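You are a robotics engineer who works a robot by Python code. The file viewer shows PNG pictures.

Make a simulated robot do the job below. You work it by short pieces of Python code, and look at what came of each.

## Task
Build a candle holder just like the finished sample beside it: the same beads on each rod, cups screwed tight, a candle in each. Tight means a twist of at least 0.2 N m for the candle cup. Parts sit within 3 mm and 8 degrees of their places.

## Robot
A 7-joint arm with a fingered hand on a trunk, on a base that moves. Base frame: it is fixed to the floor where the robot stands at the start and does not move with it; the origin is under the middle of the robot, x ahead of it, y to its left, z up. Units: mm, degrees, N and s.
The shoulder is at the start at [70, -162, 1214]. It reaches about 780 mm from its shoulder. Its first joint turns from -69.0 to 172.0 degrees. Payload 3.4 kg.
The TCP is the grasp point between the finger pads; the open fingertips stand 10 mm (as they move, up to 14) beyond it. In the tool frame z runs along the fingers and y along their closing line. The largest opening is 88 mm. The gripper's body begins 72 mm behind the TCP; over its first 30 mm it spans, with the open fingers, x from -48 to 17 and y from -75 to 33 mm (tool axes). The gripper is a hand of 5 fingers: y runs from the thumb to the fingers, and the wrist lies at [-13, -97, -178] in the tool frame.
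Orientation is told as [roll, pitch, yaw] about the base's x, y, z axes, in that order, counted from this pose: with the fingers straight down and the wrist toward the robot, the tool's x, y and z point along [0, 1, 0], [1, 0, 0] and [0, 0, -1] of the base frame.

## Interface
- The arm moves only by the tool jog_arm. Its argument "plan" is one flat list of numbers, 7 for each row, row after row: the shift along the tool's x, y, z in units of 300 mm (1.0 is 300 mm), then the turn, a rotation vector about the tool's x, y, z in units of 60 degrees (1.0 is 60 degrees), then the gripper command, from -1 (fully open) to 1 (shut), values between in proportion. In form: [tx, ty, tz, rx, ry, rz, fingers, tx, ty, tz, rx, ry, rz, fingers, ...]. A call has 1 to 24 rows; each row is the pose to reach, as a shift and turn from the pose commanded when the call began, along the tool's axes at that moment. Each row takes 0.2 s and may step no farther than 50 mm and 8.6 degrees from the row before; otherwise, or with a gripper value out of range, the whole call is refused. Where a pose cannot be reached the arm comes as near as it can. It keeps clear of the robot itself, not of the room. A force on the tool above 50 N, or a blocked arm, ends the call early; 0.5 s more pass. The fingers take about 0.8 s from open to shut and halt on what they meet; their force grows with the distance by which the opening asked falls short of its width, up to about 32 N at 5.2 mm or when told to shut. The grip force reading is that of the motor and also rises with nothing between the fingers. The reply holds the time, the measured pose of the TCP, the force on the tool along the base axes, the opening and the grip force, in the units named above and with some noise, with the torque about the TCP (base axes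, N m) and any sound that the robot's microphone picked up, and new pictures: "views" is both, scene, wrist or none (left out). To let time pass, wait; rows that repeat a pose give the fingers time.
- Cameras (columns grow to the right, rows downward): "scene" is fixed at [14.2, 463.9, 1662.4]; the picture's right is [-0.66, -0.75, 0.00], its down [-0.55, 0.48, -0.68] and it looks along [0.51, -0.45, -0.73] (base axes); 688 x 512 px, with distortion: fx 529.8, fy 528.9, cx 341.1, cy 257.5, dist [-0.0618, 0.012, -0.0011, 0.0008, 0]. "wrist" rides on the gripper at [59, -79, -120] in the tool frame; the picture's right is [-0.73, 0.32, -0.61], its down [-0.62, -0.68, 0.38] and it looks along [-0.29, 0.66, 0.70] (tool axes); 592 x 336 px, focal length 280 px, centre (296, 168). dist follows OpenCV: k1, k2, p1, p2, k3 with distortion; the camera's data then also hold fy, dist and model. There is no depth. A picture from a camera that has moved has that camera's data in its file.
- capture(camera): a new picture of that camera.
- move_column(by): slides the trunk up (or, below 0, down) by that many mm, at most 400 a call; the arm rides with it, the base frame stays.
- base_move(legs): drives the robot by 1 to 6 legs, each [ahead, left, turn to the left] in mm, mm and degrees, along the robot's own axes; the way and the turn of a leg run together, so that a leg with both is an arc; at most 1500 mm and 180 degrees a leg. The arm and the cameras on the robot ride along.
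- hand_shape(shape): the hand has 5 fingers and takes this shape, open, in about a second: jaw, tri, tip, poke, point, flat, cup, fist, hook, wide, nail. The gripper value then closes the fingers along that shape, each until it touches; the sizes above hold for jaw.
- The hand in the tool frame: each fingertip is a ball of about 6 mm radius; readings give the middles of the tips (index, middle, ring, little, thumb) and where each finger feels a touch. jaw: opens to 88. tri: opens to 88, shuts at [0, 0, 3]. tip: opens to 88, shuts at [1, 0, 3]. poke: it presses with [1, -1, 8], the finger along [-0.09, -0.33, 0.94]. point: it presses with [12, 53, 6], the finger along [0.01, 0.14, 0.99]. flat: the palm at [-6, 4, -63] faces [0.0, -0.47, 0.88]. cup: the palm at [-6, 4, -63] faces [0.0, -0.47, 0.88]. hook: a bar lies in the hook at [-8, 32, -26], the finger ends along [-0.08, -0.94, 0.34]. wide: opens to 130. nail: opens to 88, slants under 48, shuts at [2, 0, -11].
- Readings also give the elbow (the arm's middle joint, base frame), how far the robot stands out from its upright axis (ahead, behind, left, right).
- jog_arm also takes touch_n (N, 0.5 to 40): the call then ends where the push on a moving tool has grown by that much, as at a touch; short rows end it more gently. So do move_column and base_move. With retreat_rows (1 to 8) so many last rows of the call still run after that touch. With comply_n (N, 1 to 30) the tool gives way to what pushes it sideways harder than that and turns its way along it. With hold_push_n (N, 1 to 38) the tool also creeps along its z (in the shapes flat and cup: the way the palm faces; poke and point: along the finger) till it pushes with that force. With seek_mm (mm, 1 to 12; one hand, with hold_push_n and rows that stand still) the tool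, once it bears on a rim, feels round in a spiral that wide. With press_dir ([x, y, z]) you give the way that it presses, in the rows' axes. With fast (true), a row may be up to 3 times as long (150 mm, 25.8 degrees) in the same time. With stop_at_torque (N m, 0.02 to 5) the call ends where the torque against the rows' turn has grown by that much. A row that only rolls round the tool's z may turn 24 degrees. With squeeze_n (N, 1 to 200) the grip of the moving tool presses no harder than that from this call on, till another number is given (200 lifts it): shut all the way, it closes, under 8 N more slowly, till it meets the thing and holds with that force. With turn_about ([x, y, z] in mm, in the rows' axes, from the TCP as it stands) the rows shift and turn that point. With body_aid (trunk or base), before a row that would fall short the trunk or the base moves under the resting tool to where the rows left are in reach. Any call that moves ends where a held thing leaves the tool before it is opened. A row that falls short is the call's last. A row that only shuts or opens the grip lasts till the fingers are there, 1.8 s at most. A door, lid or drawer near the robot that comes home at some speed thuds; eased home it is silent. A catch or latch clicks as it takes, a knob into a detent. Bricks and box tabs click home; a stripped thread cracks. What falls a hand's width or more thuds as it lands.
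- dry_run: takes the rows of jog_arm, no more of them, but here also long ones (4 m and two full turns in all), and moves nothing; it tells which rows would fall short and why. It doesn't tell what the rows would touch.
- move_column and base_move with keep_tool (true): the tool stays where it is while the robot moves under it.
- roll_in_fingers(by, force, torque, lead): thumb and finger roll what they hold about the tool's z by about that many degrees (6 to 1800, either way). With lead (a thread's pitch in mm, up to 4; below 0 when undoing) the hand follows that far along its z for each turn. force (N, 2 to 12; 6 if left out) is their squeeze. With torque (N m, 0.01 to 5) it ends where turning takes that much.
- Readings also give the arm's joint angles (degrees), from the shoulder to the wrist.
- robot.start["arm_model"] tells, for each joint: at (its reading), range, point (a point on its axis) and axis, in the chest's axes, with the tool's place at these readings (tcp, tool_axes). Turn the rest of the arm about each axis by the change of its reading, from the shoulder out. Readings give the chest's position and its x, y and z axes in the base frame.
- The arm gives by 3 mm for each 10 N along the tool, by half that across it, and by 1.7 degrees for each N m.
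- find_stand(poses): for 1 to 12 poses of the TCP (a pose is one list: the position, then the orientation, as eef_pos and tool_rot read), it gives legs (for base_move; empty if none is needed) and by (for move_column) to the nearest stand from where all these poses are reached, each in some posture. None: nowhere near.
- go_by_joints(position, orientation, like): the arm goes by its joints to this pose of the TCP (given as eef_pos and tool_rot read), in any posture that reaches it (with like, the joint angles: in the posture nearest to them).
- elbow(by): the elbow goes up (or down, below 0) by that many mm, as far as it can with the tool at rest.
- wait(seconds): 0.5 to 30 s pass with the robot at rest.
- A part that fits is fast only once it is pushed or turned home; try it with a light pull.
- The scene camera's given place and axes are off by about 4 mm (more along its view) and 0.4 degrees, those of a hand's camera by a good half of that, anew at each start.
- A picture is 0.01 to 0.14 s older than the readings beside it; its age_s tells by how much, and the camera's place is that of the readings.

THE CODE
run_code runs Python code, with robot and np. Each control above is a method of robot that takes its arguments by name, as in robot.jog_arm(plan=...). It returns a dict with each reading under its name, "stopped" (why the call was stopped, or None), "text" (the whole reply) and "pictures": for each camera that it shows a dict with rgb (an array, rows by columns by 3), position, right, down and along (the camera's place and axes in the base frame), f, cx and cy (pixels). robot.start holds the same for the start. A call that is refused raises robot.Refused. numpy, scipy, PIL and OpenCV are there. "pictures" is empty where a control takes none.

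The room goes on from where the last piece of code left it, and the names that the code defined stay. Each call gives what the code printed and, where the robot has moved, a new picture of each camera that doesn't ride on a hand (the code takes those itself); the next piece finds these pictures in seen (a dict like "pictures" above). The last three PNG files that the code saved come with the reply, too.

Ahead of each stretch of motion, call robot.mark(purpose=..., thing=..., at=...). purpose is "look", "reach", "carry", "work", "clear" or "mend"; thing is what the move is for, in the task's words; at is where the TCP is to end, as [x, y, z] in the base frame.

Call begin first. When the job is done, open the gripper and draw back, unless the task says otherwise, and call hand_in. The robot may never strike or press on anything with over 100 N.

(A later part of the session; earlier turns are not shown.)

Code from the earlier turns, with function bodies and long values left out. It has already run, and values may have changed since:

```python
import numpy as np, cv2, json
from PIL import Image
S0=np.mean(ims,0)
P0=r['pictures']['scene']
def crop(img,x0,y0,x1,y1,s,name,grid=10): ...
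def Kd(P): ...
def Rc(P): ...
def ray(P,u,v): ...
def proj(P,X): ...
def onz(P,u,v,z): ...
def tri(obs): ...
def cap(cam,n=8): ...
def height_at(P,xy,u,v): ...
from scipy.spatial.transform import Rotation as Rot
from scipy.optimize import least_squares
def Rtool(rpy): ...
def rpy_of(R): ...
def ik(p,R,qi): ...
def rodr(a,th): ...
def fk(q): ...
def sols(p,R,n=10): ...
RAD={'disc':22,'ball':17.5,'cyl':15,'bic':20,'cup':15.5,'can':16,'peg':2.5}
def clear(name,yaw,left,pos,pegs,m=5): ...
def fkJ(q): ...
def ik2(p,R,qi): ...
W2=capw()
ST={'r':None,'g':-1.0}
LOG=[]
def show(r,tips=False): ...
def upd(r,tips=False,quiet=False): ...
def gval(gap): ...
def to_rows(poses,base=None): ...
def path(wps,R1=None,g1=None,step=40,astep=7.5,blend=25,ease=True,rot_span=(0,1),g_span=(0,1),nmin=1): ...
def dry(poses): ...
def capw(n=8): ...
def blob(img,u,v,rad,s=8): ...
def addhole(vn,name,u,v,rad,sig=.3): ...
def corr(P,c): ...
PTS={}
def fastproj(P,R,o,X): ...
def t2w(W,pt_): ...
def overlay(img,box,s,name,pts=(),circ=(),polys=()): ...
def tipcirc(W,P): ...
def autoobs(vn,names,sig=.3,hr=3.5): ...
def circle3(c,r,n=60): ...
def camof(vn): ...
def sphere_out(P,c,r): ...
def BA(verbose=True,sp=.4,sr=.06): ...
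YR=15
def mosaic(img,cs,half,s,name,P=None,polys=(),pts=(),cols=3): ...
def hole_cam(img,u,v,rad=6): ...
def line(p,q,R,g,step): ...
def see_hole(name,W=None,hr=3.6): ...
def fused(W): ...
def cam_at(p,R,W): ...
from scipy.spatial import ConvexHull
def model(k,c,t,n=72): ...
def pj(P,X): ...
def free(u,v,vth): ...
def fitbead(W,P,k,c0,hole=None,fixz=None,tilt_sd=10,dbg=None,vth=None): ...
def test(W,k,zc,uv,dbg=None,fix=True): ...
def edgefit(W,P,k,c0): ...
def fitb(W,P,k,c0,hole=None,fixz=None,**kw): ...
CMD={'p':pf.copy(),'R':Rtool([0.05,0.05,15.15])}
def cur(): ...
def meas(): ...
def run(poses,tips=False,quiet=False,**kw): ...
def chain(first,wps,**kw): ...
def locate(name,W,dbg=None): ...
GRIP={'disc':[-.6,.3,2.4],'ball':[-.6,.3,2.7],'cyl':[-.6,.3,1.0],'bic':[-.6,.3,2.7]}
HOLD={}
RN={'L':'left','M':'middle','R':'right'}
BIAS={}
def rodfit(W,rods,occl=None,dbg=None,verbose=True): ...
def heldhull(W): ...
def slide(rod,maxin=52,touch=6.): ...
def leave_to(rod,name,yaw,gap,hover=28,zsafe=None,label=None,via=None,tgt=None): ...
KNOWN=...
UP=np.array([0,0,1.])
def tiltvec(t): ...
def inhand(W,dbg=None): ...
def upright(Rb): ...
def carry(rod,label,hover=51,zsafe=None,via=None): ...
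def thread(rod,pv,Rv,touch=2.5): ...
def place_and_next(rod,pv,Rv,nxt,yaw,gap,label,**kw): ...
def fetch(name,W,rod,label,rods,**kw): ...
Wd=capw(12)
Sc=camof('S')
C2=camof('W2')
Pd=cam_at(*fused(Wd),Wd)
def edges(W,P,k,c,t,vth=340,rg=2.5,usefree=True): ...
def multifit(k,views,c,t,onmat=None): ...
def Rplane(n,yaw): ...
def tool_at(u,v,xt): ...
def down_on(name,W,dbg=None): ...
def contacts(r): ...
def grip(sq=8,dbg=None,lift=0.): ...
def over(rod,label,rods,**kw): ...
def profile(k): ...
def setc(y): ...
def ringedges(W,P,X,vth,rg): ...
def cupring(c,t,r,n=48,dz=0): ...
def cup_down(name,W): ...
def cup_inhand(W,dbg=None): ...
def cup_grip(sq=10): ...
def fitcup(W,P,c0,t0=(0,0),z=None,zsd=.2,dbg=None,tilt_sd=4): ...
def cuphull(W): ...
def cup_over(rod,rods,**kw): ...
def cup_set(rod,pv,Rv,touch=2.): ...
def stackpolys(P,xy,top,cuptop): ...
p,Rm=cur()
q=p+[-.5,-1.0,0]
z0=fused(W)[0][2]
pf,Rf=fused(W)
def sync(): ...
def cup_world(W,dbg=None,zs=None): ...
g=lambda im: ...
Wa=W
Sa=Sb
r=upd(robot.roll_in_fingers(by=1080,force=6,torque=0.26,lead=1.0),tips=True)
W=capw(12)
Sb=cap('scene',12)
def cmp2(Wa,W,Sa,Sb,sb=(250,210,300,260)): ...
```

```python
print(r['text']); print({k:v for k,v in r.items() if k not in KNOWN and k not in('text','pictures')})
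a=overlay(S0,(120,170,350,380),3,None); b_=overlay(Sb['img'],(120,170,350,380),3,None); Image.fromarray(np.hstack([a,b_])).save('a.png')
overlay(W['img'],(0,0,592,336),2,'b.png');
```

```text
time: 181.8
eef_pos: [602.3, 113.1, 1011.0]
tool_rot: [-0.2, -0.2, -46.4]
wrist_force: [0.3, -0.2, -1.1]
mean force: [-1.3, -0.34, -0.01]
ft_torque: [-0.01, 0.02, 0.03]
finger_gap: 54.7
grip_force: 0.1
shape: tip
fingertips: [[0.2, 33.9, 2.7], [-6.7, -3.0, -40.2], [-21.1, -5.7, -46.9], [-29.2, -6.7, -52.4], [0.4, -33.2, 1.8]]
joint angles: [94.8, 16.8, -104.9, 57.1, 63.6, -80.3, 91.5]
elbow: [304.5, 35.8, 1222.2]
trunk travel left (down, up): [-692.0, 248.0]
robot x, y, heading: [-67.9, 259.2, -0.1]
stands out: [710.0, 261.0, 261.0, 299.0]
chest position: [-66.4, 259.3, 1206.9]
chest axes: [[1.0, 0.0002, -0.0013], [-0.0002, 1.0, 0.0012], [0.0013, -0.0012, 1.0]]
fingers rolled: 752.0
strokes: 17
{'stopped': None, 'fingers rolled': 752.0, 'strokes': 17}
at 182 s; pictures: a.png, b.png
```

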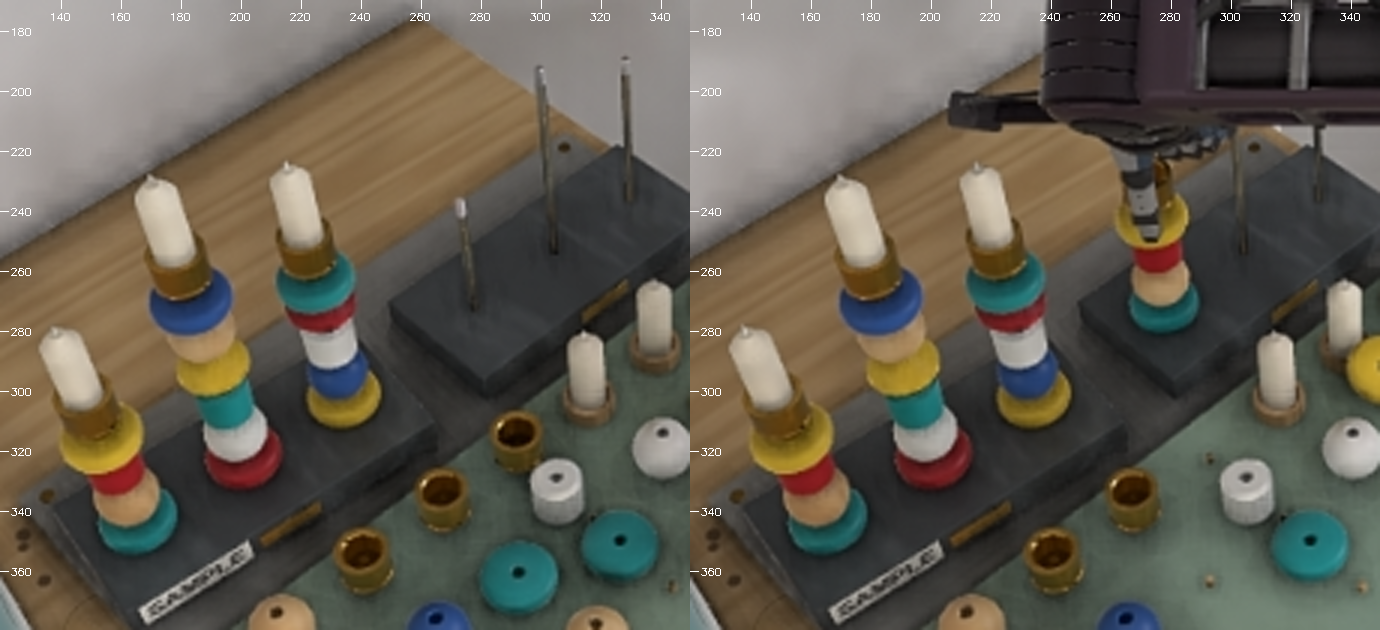

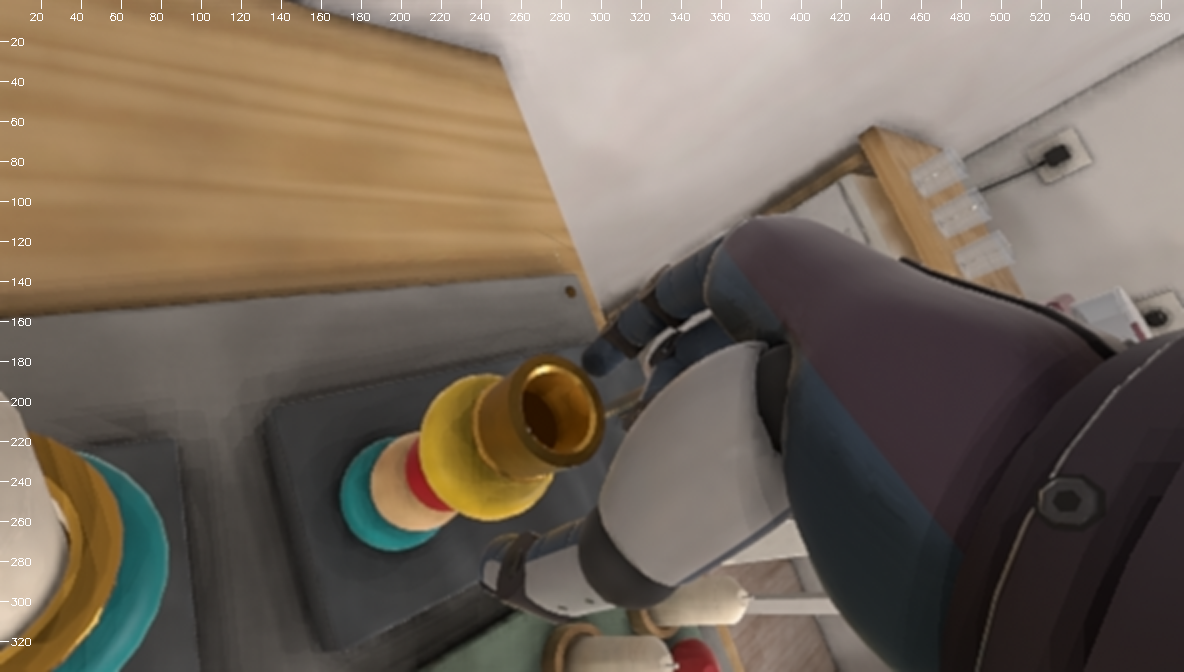

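```python
pf,Rf=fused(W); P=cam_at(pf,Rf,W)
c,t,q=fitcup(W,P,onz(P,277.5,205,1017.),dbg=None); print('cup top',c.round(1),t.round(1),q)
ST['g']=gval(55); CMD['p']=pf.copy(); CMD['R']=Rf.copy()
robot.mark(purpose='work',thing='tighten the candle cup on the left rod',at=[609.5,116.8,1010.])
ps=path([[609.5,116.8,1010.5]],Rtool([0,0,25]),gval(42),g_span=(.5,1),astep=8)
ps=[(pf+(np.array([609.5,116.8,1010.5])-pf)*min(1,(i+1)/3),R_,g_) for i,(p_,R_,g_) in enumerate(ps)]
r=run(ps,touch_n=5,tips=True)
W=capw(10); pf,Rf=fused(W); P=cam_at(pf,Rf,W); c,t,q=fitcup(W,P,np.r_[PTS['rodLt'][:2],1017.],dbg='a.png'); print('cup top',c.round(1),t.round(1),q,'in tool',(Rf.T@(c-pf)).round(1))
```

```text
cup top [ 609.   117.4 1016.8] [-5.4 -0.3] (78, 38, 0.38)
t=184.6 pos=[609.6, 116.3, 1008.9] rot=[0.0, 0.3, 25.1] F=[-0.2, -0.4, -0.1] T=[-0.01, -0.04, 0.0] gap=41.5 grip=0.0 q=[91, 30, -97, 58, 92, -49, 4] stop=None
   | fingertips: [[0.3, 27.0, 3.9], [-7.0, -3.0, -38.8], [-21.1, -5.7, -46.9], [-31.4, -6.8, -51.3], [0.2, -28.6, 1.5]]
   | joints allow a turn about the tool's z of: [90.0, -30.0]
   meas-cmd [ 0.1 -0.5 -1.6] [-0.13  0.27  0.1 ]
cup top [ 610.1  116.  1016.9] [-1.8 -6.2] (62, 35, 0.42) in tool [-0.2  0.1 -7.3]
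at 185 s; pictures: scene, a.png
```

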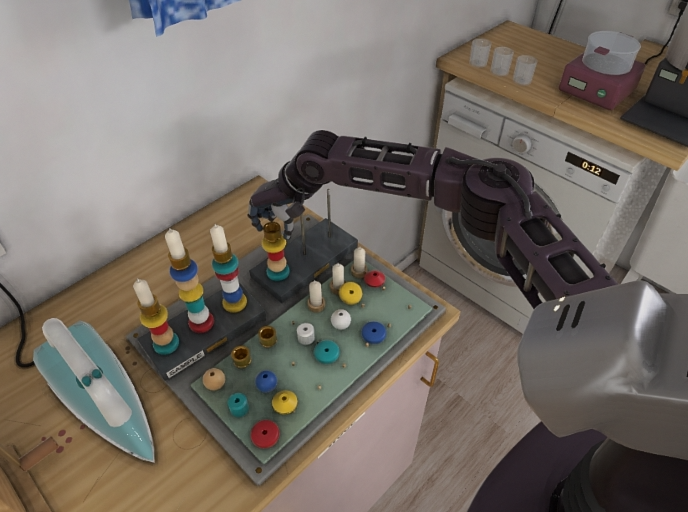

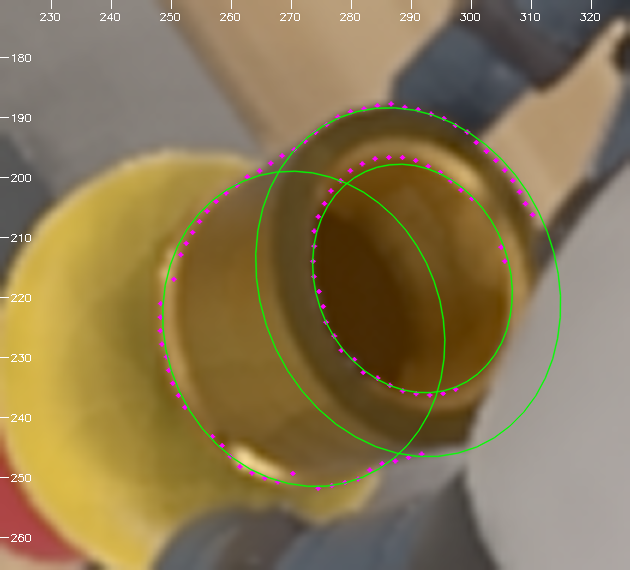

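```python
p,Rm=cur()
r=run([(p,Rm,gval(31)),(p,Rm,1.),(p,Rm,1.),(p,Rm,1.)],squeeze_n=30,tips=True)
def twist(deg,step=2.5,tq=.26):
    p,Rm=cur(); n=int(round(deg/step))
    ps=[(p,Rm@Rot.from_euler('z',step*(i+1),degrees=True).as_matrix(),1.) for i in range(n)]
    r=robot.jog_arm(plan=to_rows(ps),stop_at_torque=tq); upd(r,True); ST['g']=1.
    if r['stopped'] is None: CMD['R']=ps[-1][1]
    else: CMD['R']=meas()[1]
    return r
r=twist(30)
W=capw(8); overlay(g(W['img']),(210,160,340,280),5,'a.png');
```

```text
t=186.3 pos=[609.4, 116.2, 1008.7] rot=[0.1, 0.2, 25.0] F=[-1.6, -1.4, -0.3] T=[0.01, 0.02, -0.06] gap=22.3 grip=30.3 q=[91, 30, -97, 58, 92, -48, 4] stop=None
   | mean force: [0.16, -0.27, -0.03]
   | fingertips: [[0.7, 18.6, 3.0], [-6.3, -2.9, -47.2], [-21.0, -5.8, -52.9], [-30.6, -5.9, -58.2], [2.5, -16.9, 1.4]]
   | touch: [[-0.7, 15.7, 3.1], -, -, -, [0.3, -14.2, 2.0]]
   | joints allow a turn about the tool's z of: [90.0, -30.0]
   meas-cmd [-0.1 -0.6 -1.8] [ 0.01  0.22 -0.  ]
t=190.1 pos=[609.5, 116.2, 1008.7] rot=[0.3, 0.4, -4.4] F=[-1.1, -1.1, 0.3] T=[0.06, -0.04, 0.24] gap=22.2 grip=29.6 q=[97, 27, -107, 66, 73, -54, 53] stop=None
   | fingertips: [[2.5, 17.4, 2.8], [-7.0, -2.5, -48.5], [-21.5, -4.6, -54.9], [-31.3, -4.8, -58.3], [-3.1, -15.5, 2.8]]
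   | touch: [[1.1, 15.3, 3.3], -, -, -, [-2.6, -13.0, 1.4]]
   | joints allow a turn about the tool's z of: [60.0, -60.0]
at 190 s; pictures: scene, a.png
```

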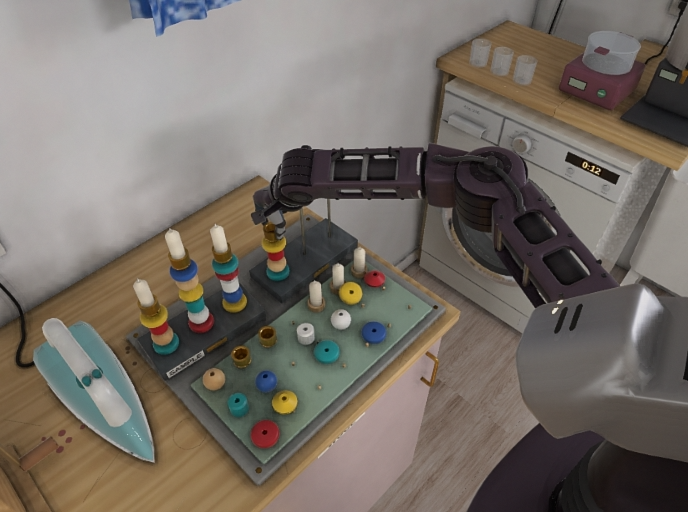

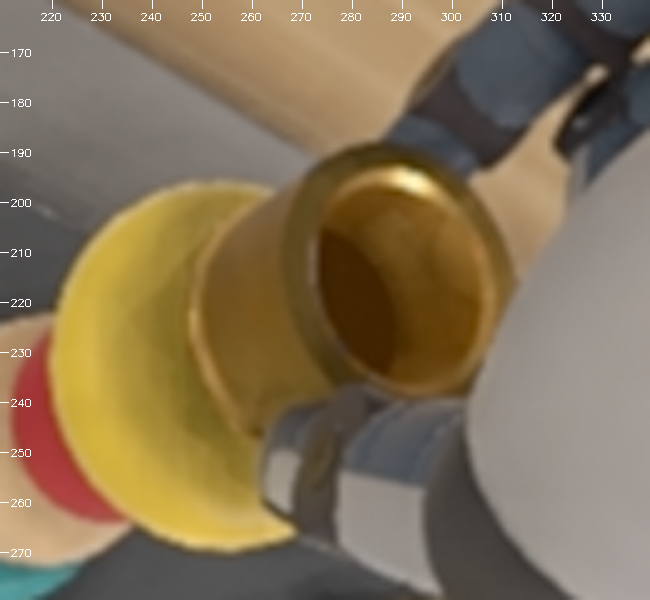

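```python
r=twist(15,tq=.08)
```

```text
t=191.7 pos=[609.5, 116.3, 1008.5] rot=[0.0, 0.4, -15.0] F=[-0.2, -2.6, -0.2] T=[-0.01, 0.02, 0.35] gap=22.1 grip=29.8 q=[97, 25, -108, 66, 69, -60, 66] stop=stopped in row 6: the torque grew by the amount asked; the commanded pose is now the measured one
   | fingertips: [[0.0, 17.8, 3.2], [-7.0, -2.5, -48.5], [-21.5, -4.6, -54.9], [-31.3, -4.8, -58.3], [2.9, -17.4, 1.5]]
   | touch: [[0.0, 15.4, 1.9], -, -, -, [3.0, -13.2, 2.1]]
   | joints allow a turn about the tool's z of: [50.0, -70.0]
   | stopped in row 6: the torque grew by the amount asked; the commanded pose is now the measured one
at 192 s; pictures: scene
```

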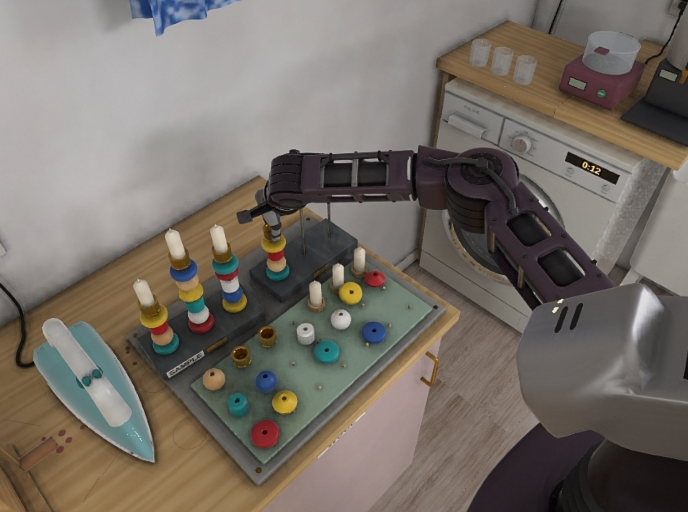

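```python
def leave_cup(rod,tgt,yaw,gap,label,zs=None,via=None,og=44):
    p,Rm=cur(); tip=PTS[f'rod{rod}t']; zs=zs or tip[2]+60
    robot.mark(purpose='clear',thing='the part on the rod',at=[float(p[0]),float(p[1]),float(zs)])
    r=run([(p,Rm,gval(og)),(p,Rm,gval(og)),(p,Rm,gval(og))],quiet=True,squeeze_n=15); print('released: gap',r['finger_gap'],[l for l in r['text'].split('\n') if l.split(':')[0] not in KNOWN],r['stopped'])
    robot.mark(purpose='reach',thing=label,at=[float(x) for x in tgt])
    wps=[[p[0],p[1],zs]]+(via or [[p[0]-70,p[1]+(tgt[1]-p[1])*.15,zs]])+[[tgt[0],tgt[1],tgt[2]+25],list(tgt)]
    return run(path(wps,Rtool([0,0,yaw]),gval(gap),blend=20,step=40,rot_span=(.25,.9),g_span=(.3,.8)))
c=PTS['can2']
r=leave_cup('L',[c[0],c[1],985.],30,70,'candle')
r=upd(robot.hand_shape(shape='tri'),tips=True); ST['g']=-1.
W=capw(8); P=cam_at(*fused(W),W)
CAN={'R':10.3,'L':66.}
def canpolys(P,c,R=10.3): return [pj(P,circle3(c-[0,0,dz],r_)) for dz,r_ in ((0,4),(7,R),(30,R),(56,R))]
overlay(W['img'],(90,120,350,336),4,'a.png',polys=canpolys(P,PTS['can2'])+canpolys(P,PTS['can1']));
```

```text
released: gap 43.8 [] None
t=196.8 pos=[511.6, 47.8, 985.0] rot=[0.0, 0.2, 29.3] F=[-0.2, -0.2, -0.5] T=[0.02, 0.01, -0.03] gap=67.4 grip=0.0 q=[96, 54, -106, 90, 88, -42, 9] stop=None
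   | joints allow a turn about the tool's z of: [120.0, -60.0]
   meas-cmd [-0.9  1.1  0. ] [-0.1   0.17 -0.7 ]
t=197.7 pos=[511.5, 47.8, 985.0] rot=[-0.1, 0.2, 29.3] F=[0.5, -0.1, 0.0] T=[0.02, -0.02, -0.01] gap=82.0 grip=0.1 q=[96, 54, -106, 90, 88, -42, 9] stop=None
   | fingertips: [[6.3, 48.5, 3.5], [-6.3, 46.7, 3.5], [-21.1, -6.0, -46.4], [-30.2, -7.7, -51.8], [-0.1, -50.1, 0.8]]
at 198 s; pictures: scene, a.png
```

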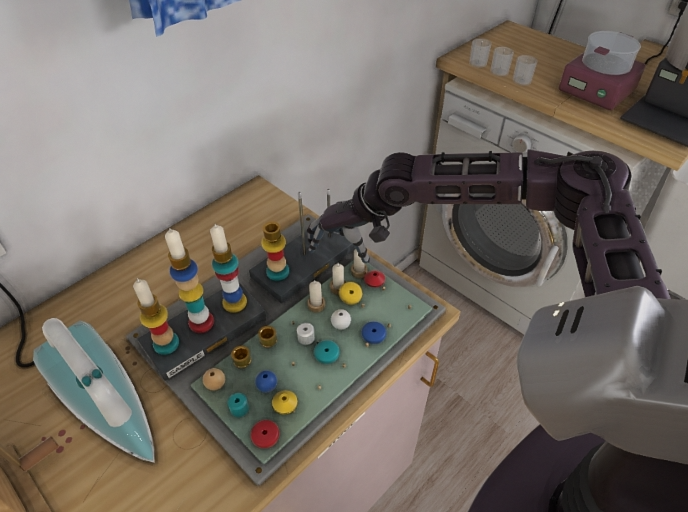

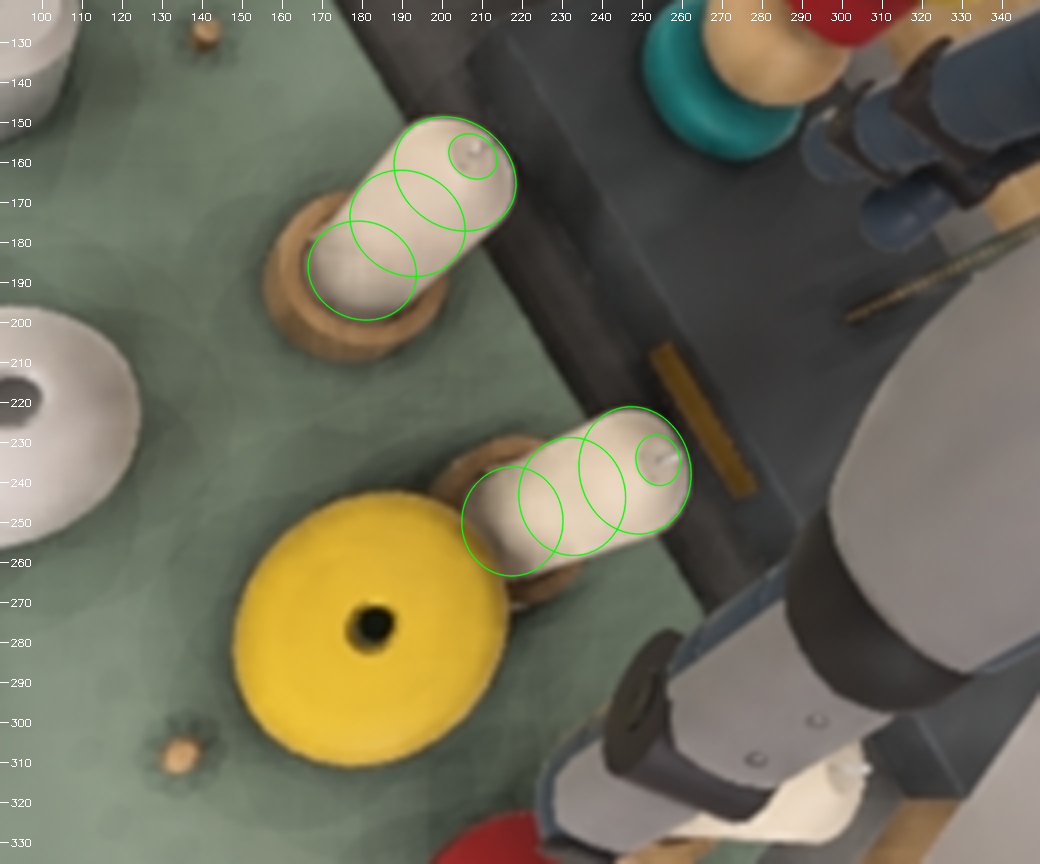

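```python
CAN={'R':10.4,'L':66.}
_prof2=profile
def profile(k):
    if k=='can': return np.array([[4,0],[CAN['R'],-7],[CAN['R'],-CAN['L']]])
    return _prof2(k)
def fitcan(W,P,c0,t0=(0,0),z=None,zsd=.3,dbg=None,tilt_sd=4,Lvis=None,rgs=(4,2.5,2),freeL=False):
    pf,Rf=fused(W); vth=pj(cam_at(pf,Rf,W),pf+Rf@W['tips'][4])[0,1]-17; x=np.r_[c0,t0,CAN['L']]; z=c0[2] if z is None else z; t0=np.array(t0,float); L0=CAN['L']
    for rg in rgs:
        CAN['L']=x[5]; E,N=edges(W,P,'can',x[:3],x[3:5],vth,rg)
        if Lvis:
            a=tiltvec(x[3:5]); q=pj(P,[x[:3],x[:3]-a*Lvis]); d=q[1]-q[0]; m=((E-q[0])@d<d@d)&(N@d/np.linalg.norm(d)<.3); E,N=E[m],N[m]
        def f(y):
            CAN['L']=y[5]; return ((pj(P,model('can',y[:3],y[3:5])[0])@N.T).max(0)-(E*N).sum(1))/.5
        def g_(y):
            e=f(y); return np.r_[np.sign(e)*np.sqrt(np.log1p(e*e)),(y[2]-z)/zsd,(y[3:5]-t0)/tilt_sd,(y[5]-L0)/(4 if freeL else .1)]
        x=least_squares(g_,x).x
    e=f(x)
    if dbg:
        uv=pj(P,model('can',x[:3],x[3:5])[0]); hull=uv[ConvexHull(uv).vertices]; cc=uv.mean(0).astype(int)
        overlay(W['img'],(cc[0]-75,cc[1]-55,cc[0]+75,min(336,cc[1]+55)),5,dbg,pts=list(E),polys=[np.vstack([hull,hull[:1]])])
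    CAN['L']=L0
    return x[:3],x[3:5],(len(E),round(float(np.median(np.abs(e))*.5),2),round(float(x[5]),1))
GRIP['can']=[-.3,.3,-17.]; RAD['can']=10.4
def can_down(name,W):
    pf,Rf=fused(W); c,t,q=fitcan(W,cam_at(pf,Rf,W),PTS[name],Lvis=45,tilt_sd=1.5); p,Rm=cur(); delta=(c-tiltvec(t)*20+[0,0,20]-Rf@GRIP['can'])-pf; print('candle',c.round(1),t.round(1),q,'delta',delta.round(1))
    g0=ST['g']; g1=gval(33)
    r=run([(p+np.r_[delta[:2]*a,delta[2]*b_],Rm,g0+(g1-g0)*h) for a,b_,h in [(.5,.08,.35),(1,.22,.7),(1,.42,1),(1,.62,1),(1,.8,1),(1,.93,1),(1,1,1)]],touch_n=4.,tips=True)
    W=capw(8); pf,Rf=fused(W); c,t,q=fitcan(W,cam_at(pf,Rf,W),PTS[name],Lvis=45,tilt_sd=1.5,dbg='a.png'); ct=Rf.T@(c-pf); print('pre',c.round(1),t.round(1),q,'in tool',ct.round(2))
    HOLD.clear(); HOLD.update(name=name,pre=ct,bias=np.zeros(3),Wpre=W); return r
def can_inhand(W,dbg=None,**kw):
    pf,Rf=fused(W); P=cam_at(pf,Rf,W); ct=HOLD.get('ct',HOLD['pre']); c0=pf+Rf@ct; a0=Rf@HOLD.get('ax',np.array([0,0,-1.]))
    c,t,q=fitcan(W,P,c0,np.degrees(np.cross(UP,a0))[:2],z=(pf+Rf@np.r_[ct[:2],HOLD['pre'][2]])[2],dbg=dbg,**kw)
    ct=Rf.T@(c-pf); ax_=Rf.T@tiltvec(t); print('candle in hand',ct.round(2),'lean xy deg',np.degrees(ax_[:2]).round(1),'foot',(ct-ax_*q[2]).round(1),q)
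    HOLD.update(ct=ct,ax=ax_,axraw=ax_,L=q[2])
def can_grip(sq=15):
    p,Rm=cur(); e=np.clip((HOLD['pre']-GRIP['can'])*.6,-1.2,1.2); tp=p+Rm@np.r_[e[:2],0]
    r=run([(tp,Rm,gval(23)),(tp,Rm,1.0),(tp,Rm,1.0)],squeeze_n=sq,tips=True); can_inhand(capw(8),'b.png',Lvis=45,tilt_sd=2); return r
r=can_down('can2',W)
if r['stopped'] is None: r=can_grip()
```

```text
candle [511.9  46.5 951. ] [-0.   0.2] (54, 0.06, 66.0) delta [ -0.   -1.7 -51.3]
t=200.4 pos=[510.5, 45.9, 932.6] rot=[0.0, 0.2, 29.3] F=[-0.5, 0.5, 0.2] T=[0.0, -0.02, 0.02] gap=33.7 grip=0.0 q=[89, 52, -106, 88, 84, -36, 9] stop=None
   | fingertips: [[7.3, 23.1, 3.4], [-7.8, 21.9, 3.1], [-21.1, -6.0, -46.4], [-30.2, -7.7, -51.8], [0.4, -23.3, 1.5]]
   | joints allow a turn about the tool's z of: [130.0, -60.0]
   meas-cmd [-2.   0.9 -1.1] [-0.1   0.17 -0.7 ]
pre [510.5  45.9 950.9] [-0.1  1.3] (34, 0.18, 66.0) in tool [ -0.15  -0.08 -17.8 ]
t=201.9 pos=[510.4, 45.8, 932.7] rot=[-0.1, 0.2, 29.3] F=[-0.1, 0.6, 0.6] T=[-0.02, 0.0, 0.06] gap=17.9 grip=9.3 q=[89, 52, -106, 88, 84, -36, 10] stop=None
   | mean force: [0.19, -0.06, 0.36]
   | fingertips: [[6.7, 9.7, 3.7], [-6.5, 16.4, 3.6], [-21.1, -6.0, -46.4], [-31.5, -6.6, -51.5], [0.4, -17.2, 2.2]]
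   | joints allow a turn about the tool's z of: [130.0, -60.0]
   meas-cmd [-1.8  0.8 -1. ] [-0.19  0.12 -0.7 ]
candle in hand [ -5.49   1.49 -17.8 ] lean xy deg [-0.3  0.1] foot [-5.1  1.3 48.2] (18, 0.49, 66.0)
at 202 s; pictures: scene, a.png, b.png
```

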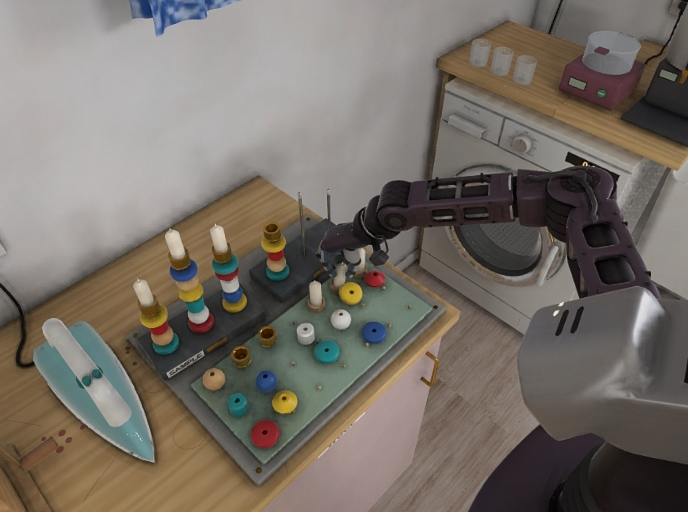

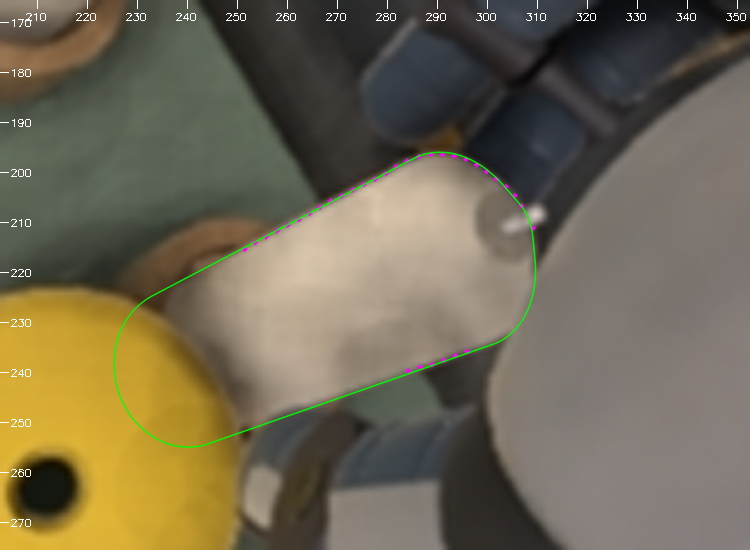

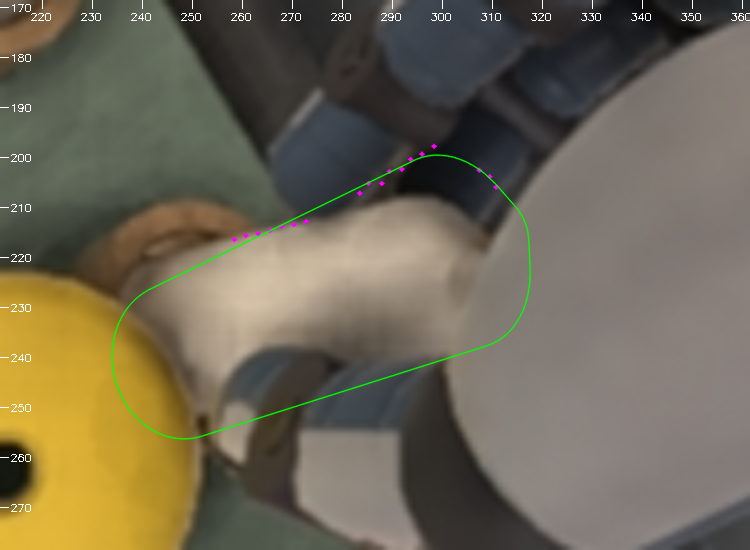

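```python
W=capw(12); S=cap('scene',12); P=cam_at(*fused(W),W)
overlay(g(W['img']),(200,160,340,290),7,'a.png',circ=tipcirc(W,P))
overlay(g(S['img']),(305,225,385,305),9,'b.png'); print(r['text'])
```

```text
time: 201.9
eef_pos: [510.4, 45.8, 932.7]
tool_rot: [-0.1, 0.2, 29.3]
wrist_force: [-0.1, 0.6, 0.6]
mean force: [0.19, -0.06, 0.36]
ft_torque: [-0.02, 0.0, 0.06]
finger_gap: 17.9
grip_force: 9.3
shape: tri
fingertips: [[6.7, 9.7, 3.7], [-6.5, 16.4, 3.6], [-21.1, -6.0, -46.4], [-31.5, -6.6, -51.5], [0.4, -17.2, 2.2]]
joint angles: [89.0, 52.4, -106.5, 87.5, 84.1, -36.3, 9.5]
elbow: [208.6, -129.7, 1190.7]
joints allow a turn about the tool's z of: [130.0, -60.0]
trunk travel left (down, up): [-689.0, 251.0]
robot x, y, heading: [-67.9, 259.2, -0.1]
stands out: [629.0, 261.0, 261.0, 462.0]
chest position: [-66.4, 257.3, 1201.9]
chest axes: [[1.0, 0.0002, -0.0009], [-0.0002, 1.0, 0.0019], [0.0009, -0.0019, 1.0]]
at 202 s; pictures: a.png, b.png
```

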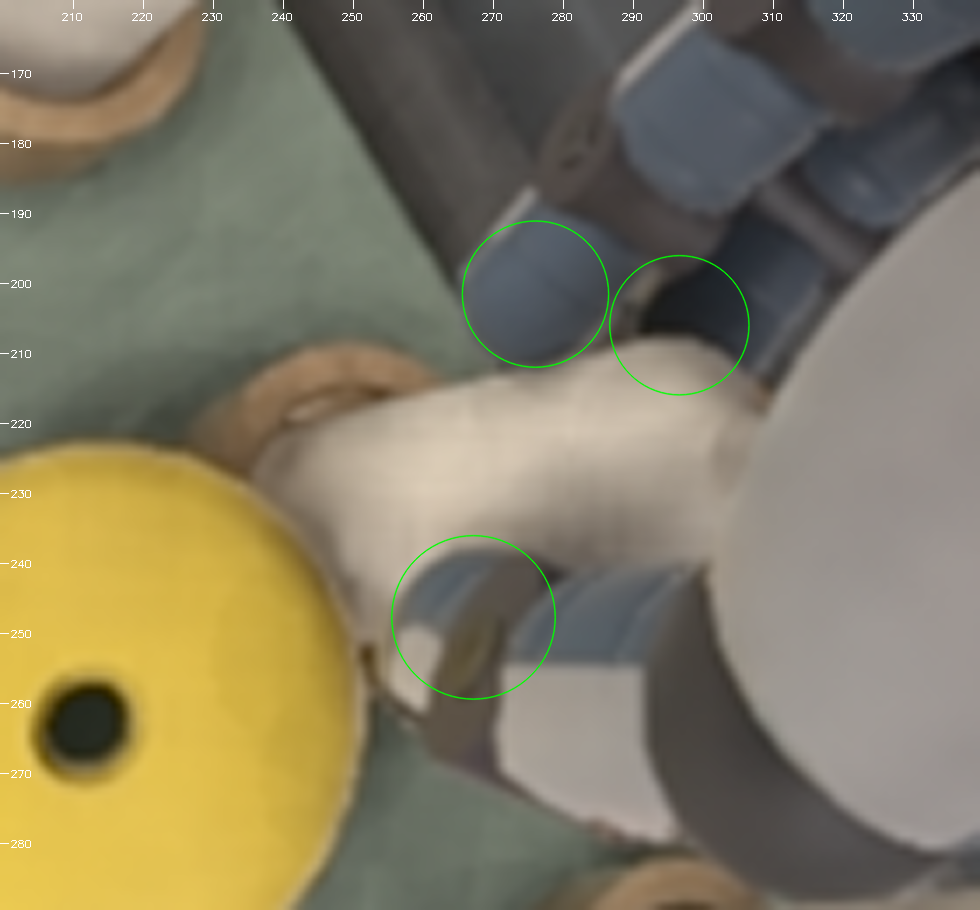

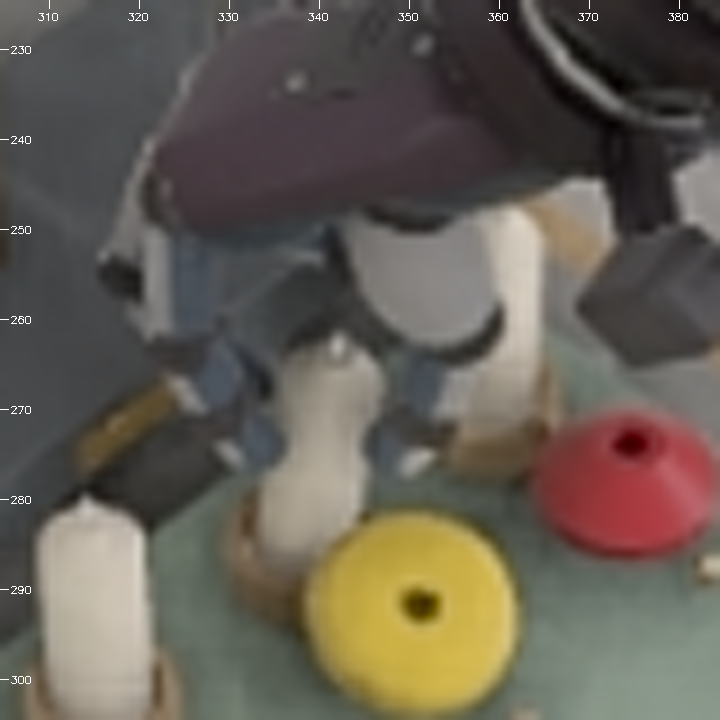

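```python
p,Rm=cur(); robot.mark(purpose='mend',thing='candle',at=[float(x) for x in p])
r=run([(p,Rm,gval(24)),(p,Rm,gval(31)),(p,Rm,gval(31))],tips=True)
W=capw(8); pf,Rf=fused(W); c,t,q=fitcan(W,cam_at(pf,Rf,W),pf+Rf@HOLD['pre'],Lvis=45,tilt_sd=3,dbg='a.png'); ct=Rf.T@(c-pf); print('pre',c.round(1),t.round(1),q,'in tool',ct.round(2))
```

```text
t=203.0 pos=[510.4, 45.7, 932.7] rot=[-0.1, 0.2, 29.3] F=[0.3, 0.2, 0.1] T=[-0.03, -0.02, -0.03] gap=30.3 grip=0.0 q=[89, 52, -106, 88, 84, -36, 10] stop=None
   | mean force: [-0.05, -0.22, 0.29]
   | fingertips: [[6.4, 21.5, 2.9], [-6.9, 20.6, 3.0], [-21.1, -6.0, -46.4], [-30.1, -6.5, -52.6], [0.5, -21.6, 2.1]]
   | joints allow a turn about the tool's z of: [130.0, -60.0]
   meas-cmd [-1.8  0.7 -1. ] [-0.19  0.12 -0.7 ]
pre [509.7  46.3 950.9] [ 0.2 -1.2] (33, 0.19, 66.0) in tool [  0.7   -0.45 -17.71]
at 203 s; pictures: scene, a.png
```

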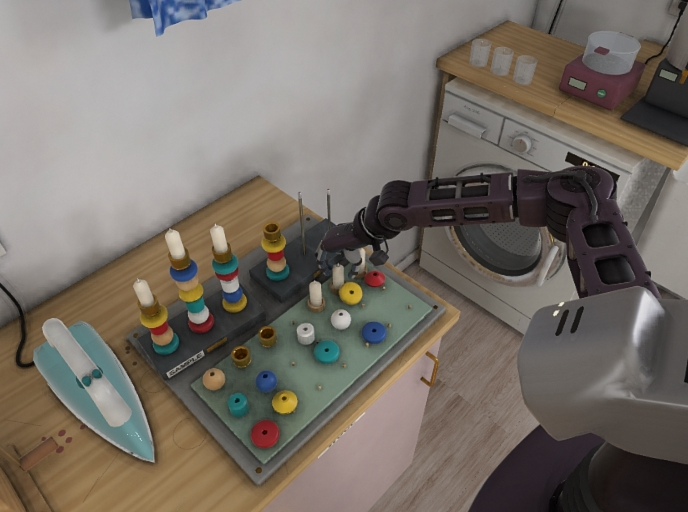

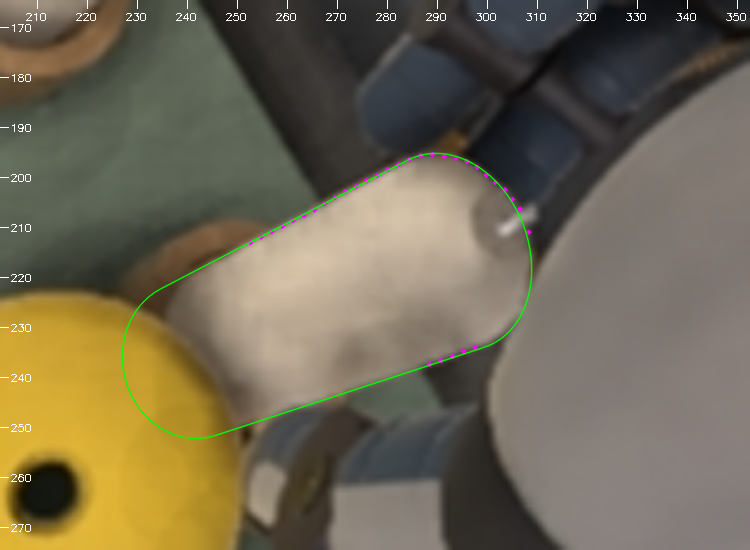

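```python
HOLD.update(pre=ct); HOLD.pop('ct',None); HOLD.pop('ax',None)
p,Rm=cur(); tp=p+Rm@np.array([.5,-.5,0]); robot.mark(purpose='reach',thing='candle',at=[float(x) for x in p])
r=run([(tp,Rm,gval(25)),(tp,Rm,gval(20.5)),(tp,Rm,gval(15.5)),(tp,Rm,gval(15.5)),(tp,Rm,gval(15.5))],squeeze_n=20,tips=True)
can_inhand(capw(8),'b.png',Lvis=45,tilt_sd=2)
```

```text
t=204.9 pos=[510.1, 46.0, 933.1] rot=[-0.1, 0.2, 29.3] F=[1.4, 0.7, 0.5] T=[0.02, -0.02, -0.03] gap=16.6 grip=10.0 q=[89, 52, -107, 88, 84, -36, 10] stop=None
   | mean force: [0.65, 0.13, 0.16]
   | fingertips: [[7.9, 13.7, 2.8], [-8.3, 15.7, 2.3], [-21.3, -4.6, -54.0], [-31.6, -5.0, -58.7], [0.1, -11.3, 0.8]]
   | touch: [[6.1, 11.0, 3.0], [-4.9, 12.2, 5.7], -, -, [0.9, -7.3, 0.9]]
   | joints allow a turn about the tool's z of: [130.0, -60.0]
   meas-cmd [-1.5  0.9 -0.6] [-0.19  0.12 -0.7 ]
candle in hand [  1.36  -0.79 -17.71] lean xy deg [0.7 0.1] foot [ 0.5 -0.9 48.3] (31, 0.25, 66.0)
at 205 s; pictures: scene, b.png
```

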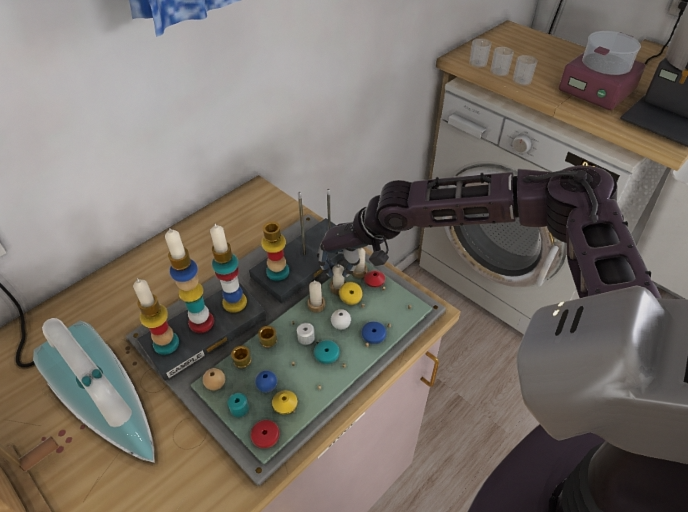

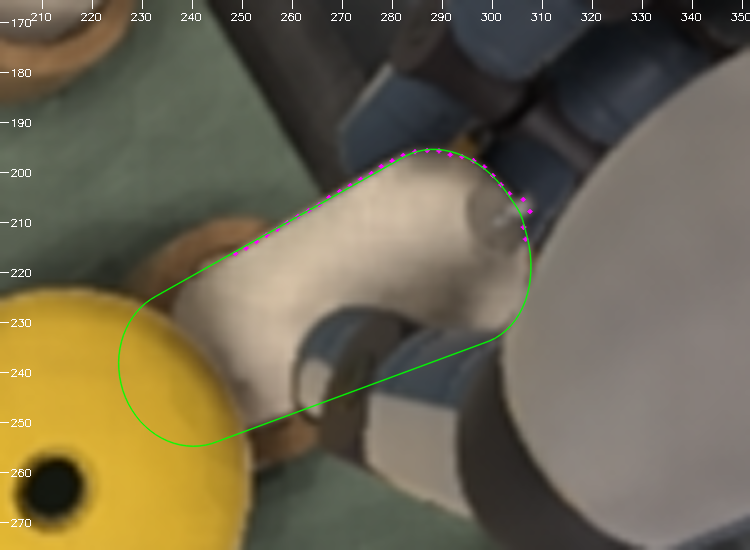

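```python
CUPTOP={'L':1017.5}
def touch_centre(rs_,R=10.4):
    C=[]
    for r_ in rs_:
        t=r_.get('touch')
        if t and all(t[i] is not None for i in(0,1,4)):
            T=np.array([t[i][:2] for i in(0,1,4)]); A=2*(T[1:]-T[0]); C.append(np.linalg.solve(A,(T[1:]**2).sum(1)-(T[0]**2).sum()))
    return np.array(C)
def can_over(rod,off=(0,1.5),foot=50,gapz=24):
    p,Rm=cur(); tip=PTS[f'rod{rod}t']; R1=Rtool([0,0,YR]); xy=tip[:2]-(R1@np.r_[off,0])[:2]-BIAS.get(rod,np.zeros(2)); zt=CUPTOP[rod]+foot+gapz; g_=ST['g']
    robot.mark(purpose='carry',thing=f'candle into the {RN[rod]} cup',at=[float(xy[0]),float(xy[1]),float(CUPTOP[rod]+foot-18)])
    up=[(p+[0,0,d],Rm,g_) for d in (3,9,18,32)]
    wps=[np.r_[p[:2],zt-20],np.r_[xy+(p[:2]-xy)*min(.6,70/np.linalg.norm(p[:2]-xy)),zt+16],np.r_[xy,zt+16],np.r_[xy,zt]]
    return run(chain(up,wps,R1=R1,blend=40,step=38,rot_span=(.15,.8)),tips=True)
BIAS['L']=np.array([-.5,.5])
r=can_over('L')
W=capw(12); HOLD['Wh']=W; can_inhand(W,'b.png',freeL=True); print(touch_centre(LOG[-2:]))
P=cam_at(*fused(W),W); ct_=np.r_[PTS['rodLt'][:2],CUPTOP['L']]
overlay(W['img'],(160,150,400,336),4,'a.png',polys=[pj(P,circle3(ct_,15.5)),pj(P,circle3(ct_,10.2)),pj(P,circle3(PTS['rodMt'],3))]);
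```

```text
t=207.8 pos=[607.6, 115.9, 1089.0] rot=[0.3, 0.1, 14.3] F=[0.6, -0.2, 0.3] T=[-0.01, -0.01, -0.01] gap=16.6 grip=7.7 q=[104, 30, -103, 62, 91, -55, 21] stop=None
   | fingertips: [[7.0, 13.7, 3.2], [-7.0, 14.1, 3.0], [-20.9, -3.3, -55.2], [-31.6, -5.0, -58.7], [0.6, -12.2, 1.9]]
   | touch: [[6.4, 11.3, 3.7], [-6.0, 11.3, 3.2], -, -, [0.2, -7.4, 1.9]]
   | joints allow a turn about the tool's z of: [70.0, -40.0]
   meas-cmd [-0.7 -0.2 -2.5] [ 0.26  0.17 -0.7 ]
candle in hand [  1.72  -1.82 -17.68] lean xy deg [ 2.  -1.6] foot [-0.5 -0.  45.9] (47, 0.11, 63.6)
[[-0.34446372  2.94241592]
 [ 0.2         2.97780749]]
at 208 s; pictures: scene, b.png, a.png
```

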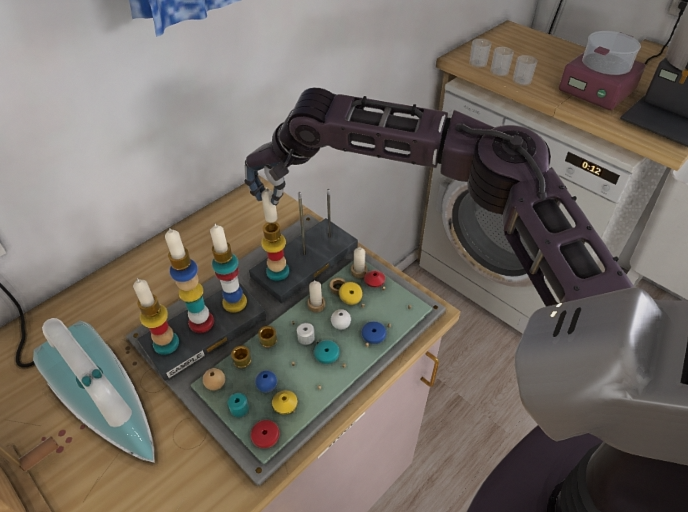

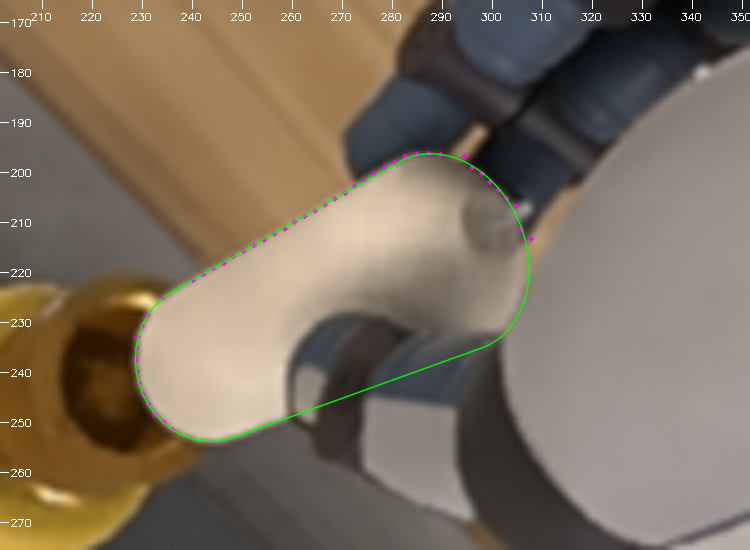

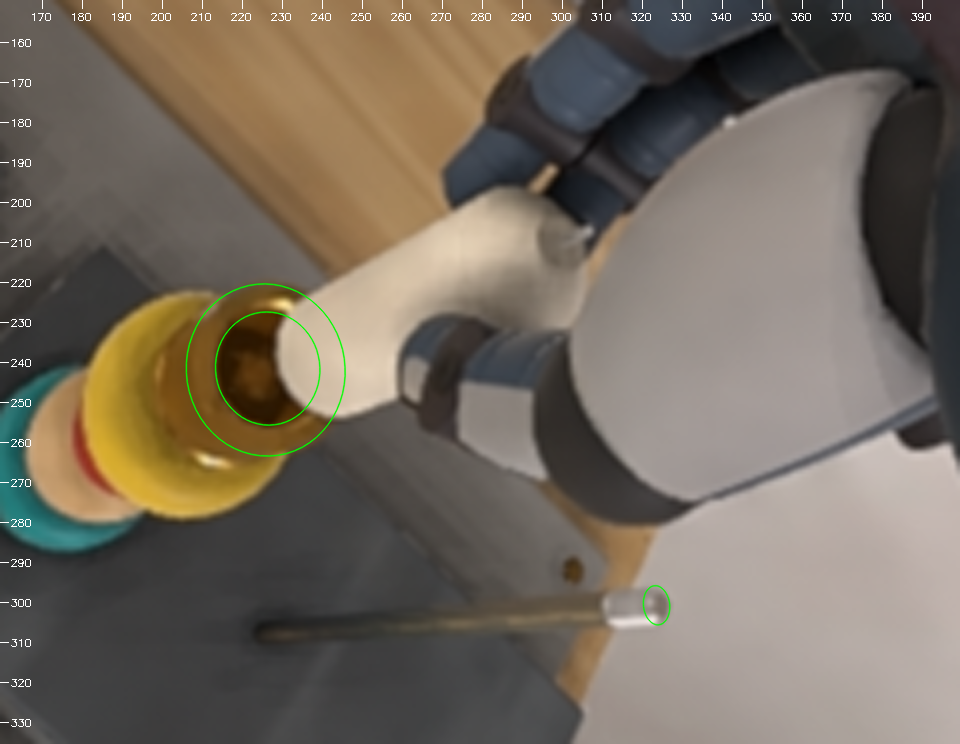

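```python
CAN.update(sh=7.,Rt=4.)
def profile(k):
    if k=='can': return np.array([[CAN['Rt'],0],[CAN['R'],-CAN['sh']],[CAN['R'],-CAN['L']]])
    return _prof2(k)
Wp=HOLD['Wpre']; Wq=[v for v in (Wa,) ]
views=[(Wd,Pd,True),(W2,C2,True),(Wp,cam_at(*fused(Wp),Wp),True),(P0,Sc,False)]
for name in ('can1','can3'):
    vv=views if name=='can1' else [views[0],views[1],views[3]]
    x=np.r_[PTS[name],10.4,7.,np.zeros(3*len(vv))]
    for rg in (3,2,1.5):
        CAN.update(R=x[3],sh=x[4]); D=[]
        for i,(W_,P_,uf) in enumerate(vv):
            c=x[:3]+x[5+3*i:8+3*i]; E,N=edges(W_,P_,'can',c,(0,0),340,rg if uf else 1.5,uf); q=pj(P_,[c,c-[0,0,45]]); d=q[1]-q[0]; m=((E-q[0])@d<d@d)&(N@d/np.linalg.norm(d)<.3); D.append((E[m],N[m]))
        def f(y):
            CAN.update(R=y[3],sh=y[4]); e=np.concatenate([((pj(P_,model('can',y[:3]+y[5+3*i:8+3*i],(0,0))[0])@N.T).max(0)-(E*N).sum(1))/.4 for i,((W_,P_,uf),(E,N)) in enumerate(zip(vv,D))])
            return np.r_[np.sign(e)*np.sqrt(np.log1p(e*e)),y[5:]/.4,(y[4]-7)/.05]
        s=least_squares(f,x); x=s.x
    print(name,x.round(2),np.sqrt(np.diag(np.linalg.inv(s.jac.T@s.jac)))[:5].round(2),[len(d[0]) for d in D])
CAN.update(R=10.4,sh=7.)
for zt in (-17.7,-16,-14.5):
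  for R_ in (10.2,10.5):
    CAN['R']=R_; pf,Rf=fused(W); P=cam_at(pf,Rf,W); c0=pf+Rf@(np.array([1.5,-1.5,-17.7])+np.array([-.55,.75,1])*(zt+17.7))
    c,t,q=fitcan(W,P,c0,(0,0),freeL=True,zsd=.1); ct=Rf.T@(c-pf); a_=Rf.T@tiltvec(t); print(zt,R_,'at tips',(ct-a_*(3-zt)).round(1),'foot',(ct-a_*q[2]).round(1),np.degrees(a_[:2]).round(1),q)
CAN['R']=10.4
```

```text
can1 [ 5.0926e+02  1.0348e+02  9.4662e+02  1.0680e+01  7.0000e+00  6.0000e-02
 -1.2100e+00  7.0000e-02 -3.0000e-02  6.6000e-01  1.5000e-01 -4.0000e-02
  3.6000e-01 -1.3000e-01  2.0000e-02  1.9000e-01 -9.0000e-02] [0.41 0.22 0.68 0.05 0.05] [53, 32, 55, 28]
can3 [ 5.1702e+02 -1.1260e+01  9.4962e+02  1.0510e+01  7.0000e+00 -4.7000e-01
 -6.1000e-01 -0.0000e+00  2.5000e-01  1.6000e-01  1.6000e-01  2.2000e-01
  4.6000e-01 -1.6000e-01] [0.71 0.54 1.23 0.07 0.05] [23, 29, 27]
-17.7 10.2 at tips [ 1.1 -1.   3. ] foot [-0.5 -0.  46.3] [ 2.1 -1.4] (46, 0.11, 64.1)
-17.7 10.5 at tips [ 0.9 -1.3  3. ] foot [-0.5 -0.1 45.5] [ 1.9 -1.7] (48, 0.17, 63.3)
-16 10.2 at tips [0.5 0.1 3. ] foot [-0.3 -0.4 45.8] [1.  0.6] (47, 0.11, 61.8)
-16 10.5 at tips [ 0.2 -0.1  3. ] foot [-1.1  0.8 47.7] [ 1.7 -1.2] (48, 0.14, 63.7)
-14.5 10.2 at tips [-0.1  1.2  3. ] foot [-0.8  0.3 47.6] [0.9 1.1] (47, 0.1, 62.1)
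-14.5 10.5 at tips [-0.4  1.   3. ] foot [-1.7  1.6 49.8] [ 1.6 -0.8] (48, 0.12, 64.3)
at 208 s; pictures: none, as the robot has not moved
```

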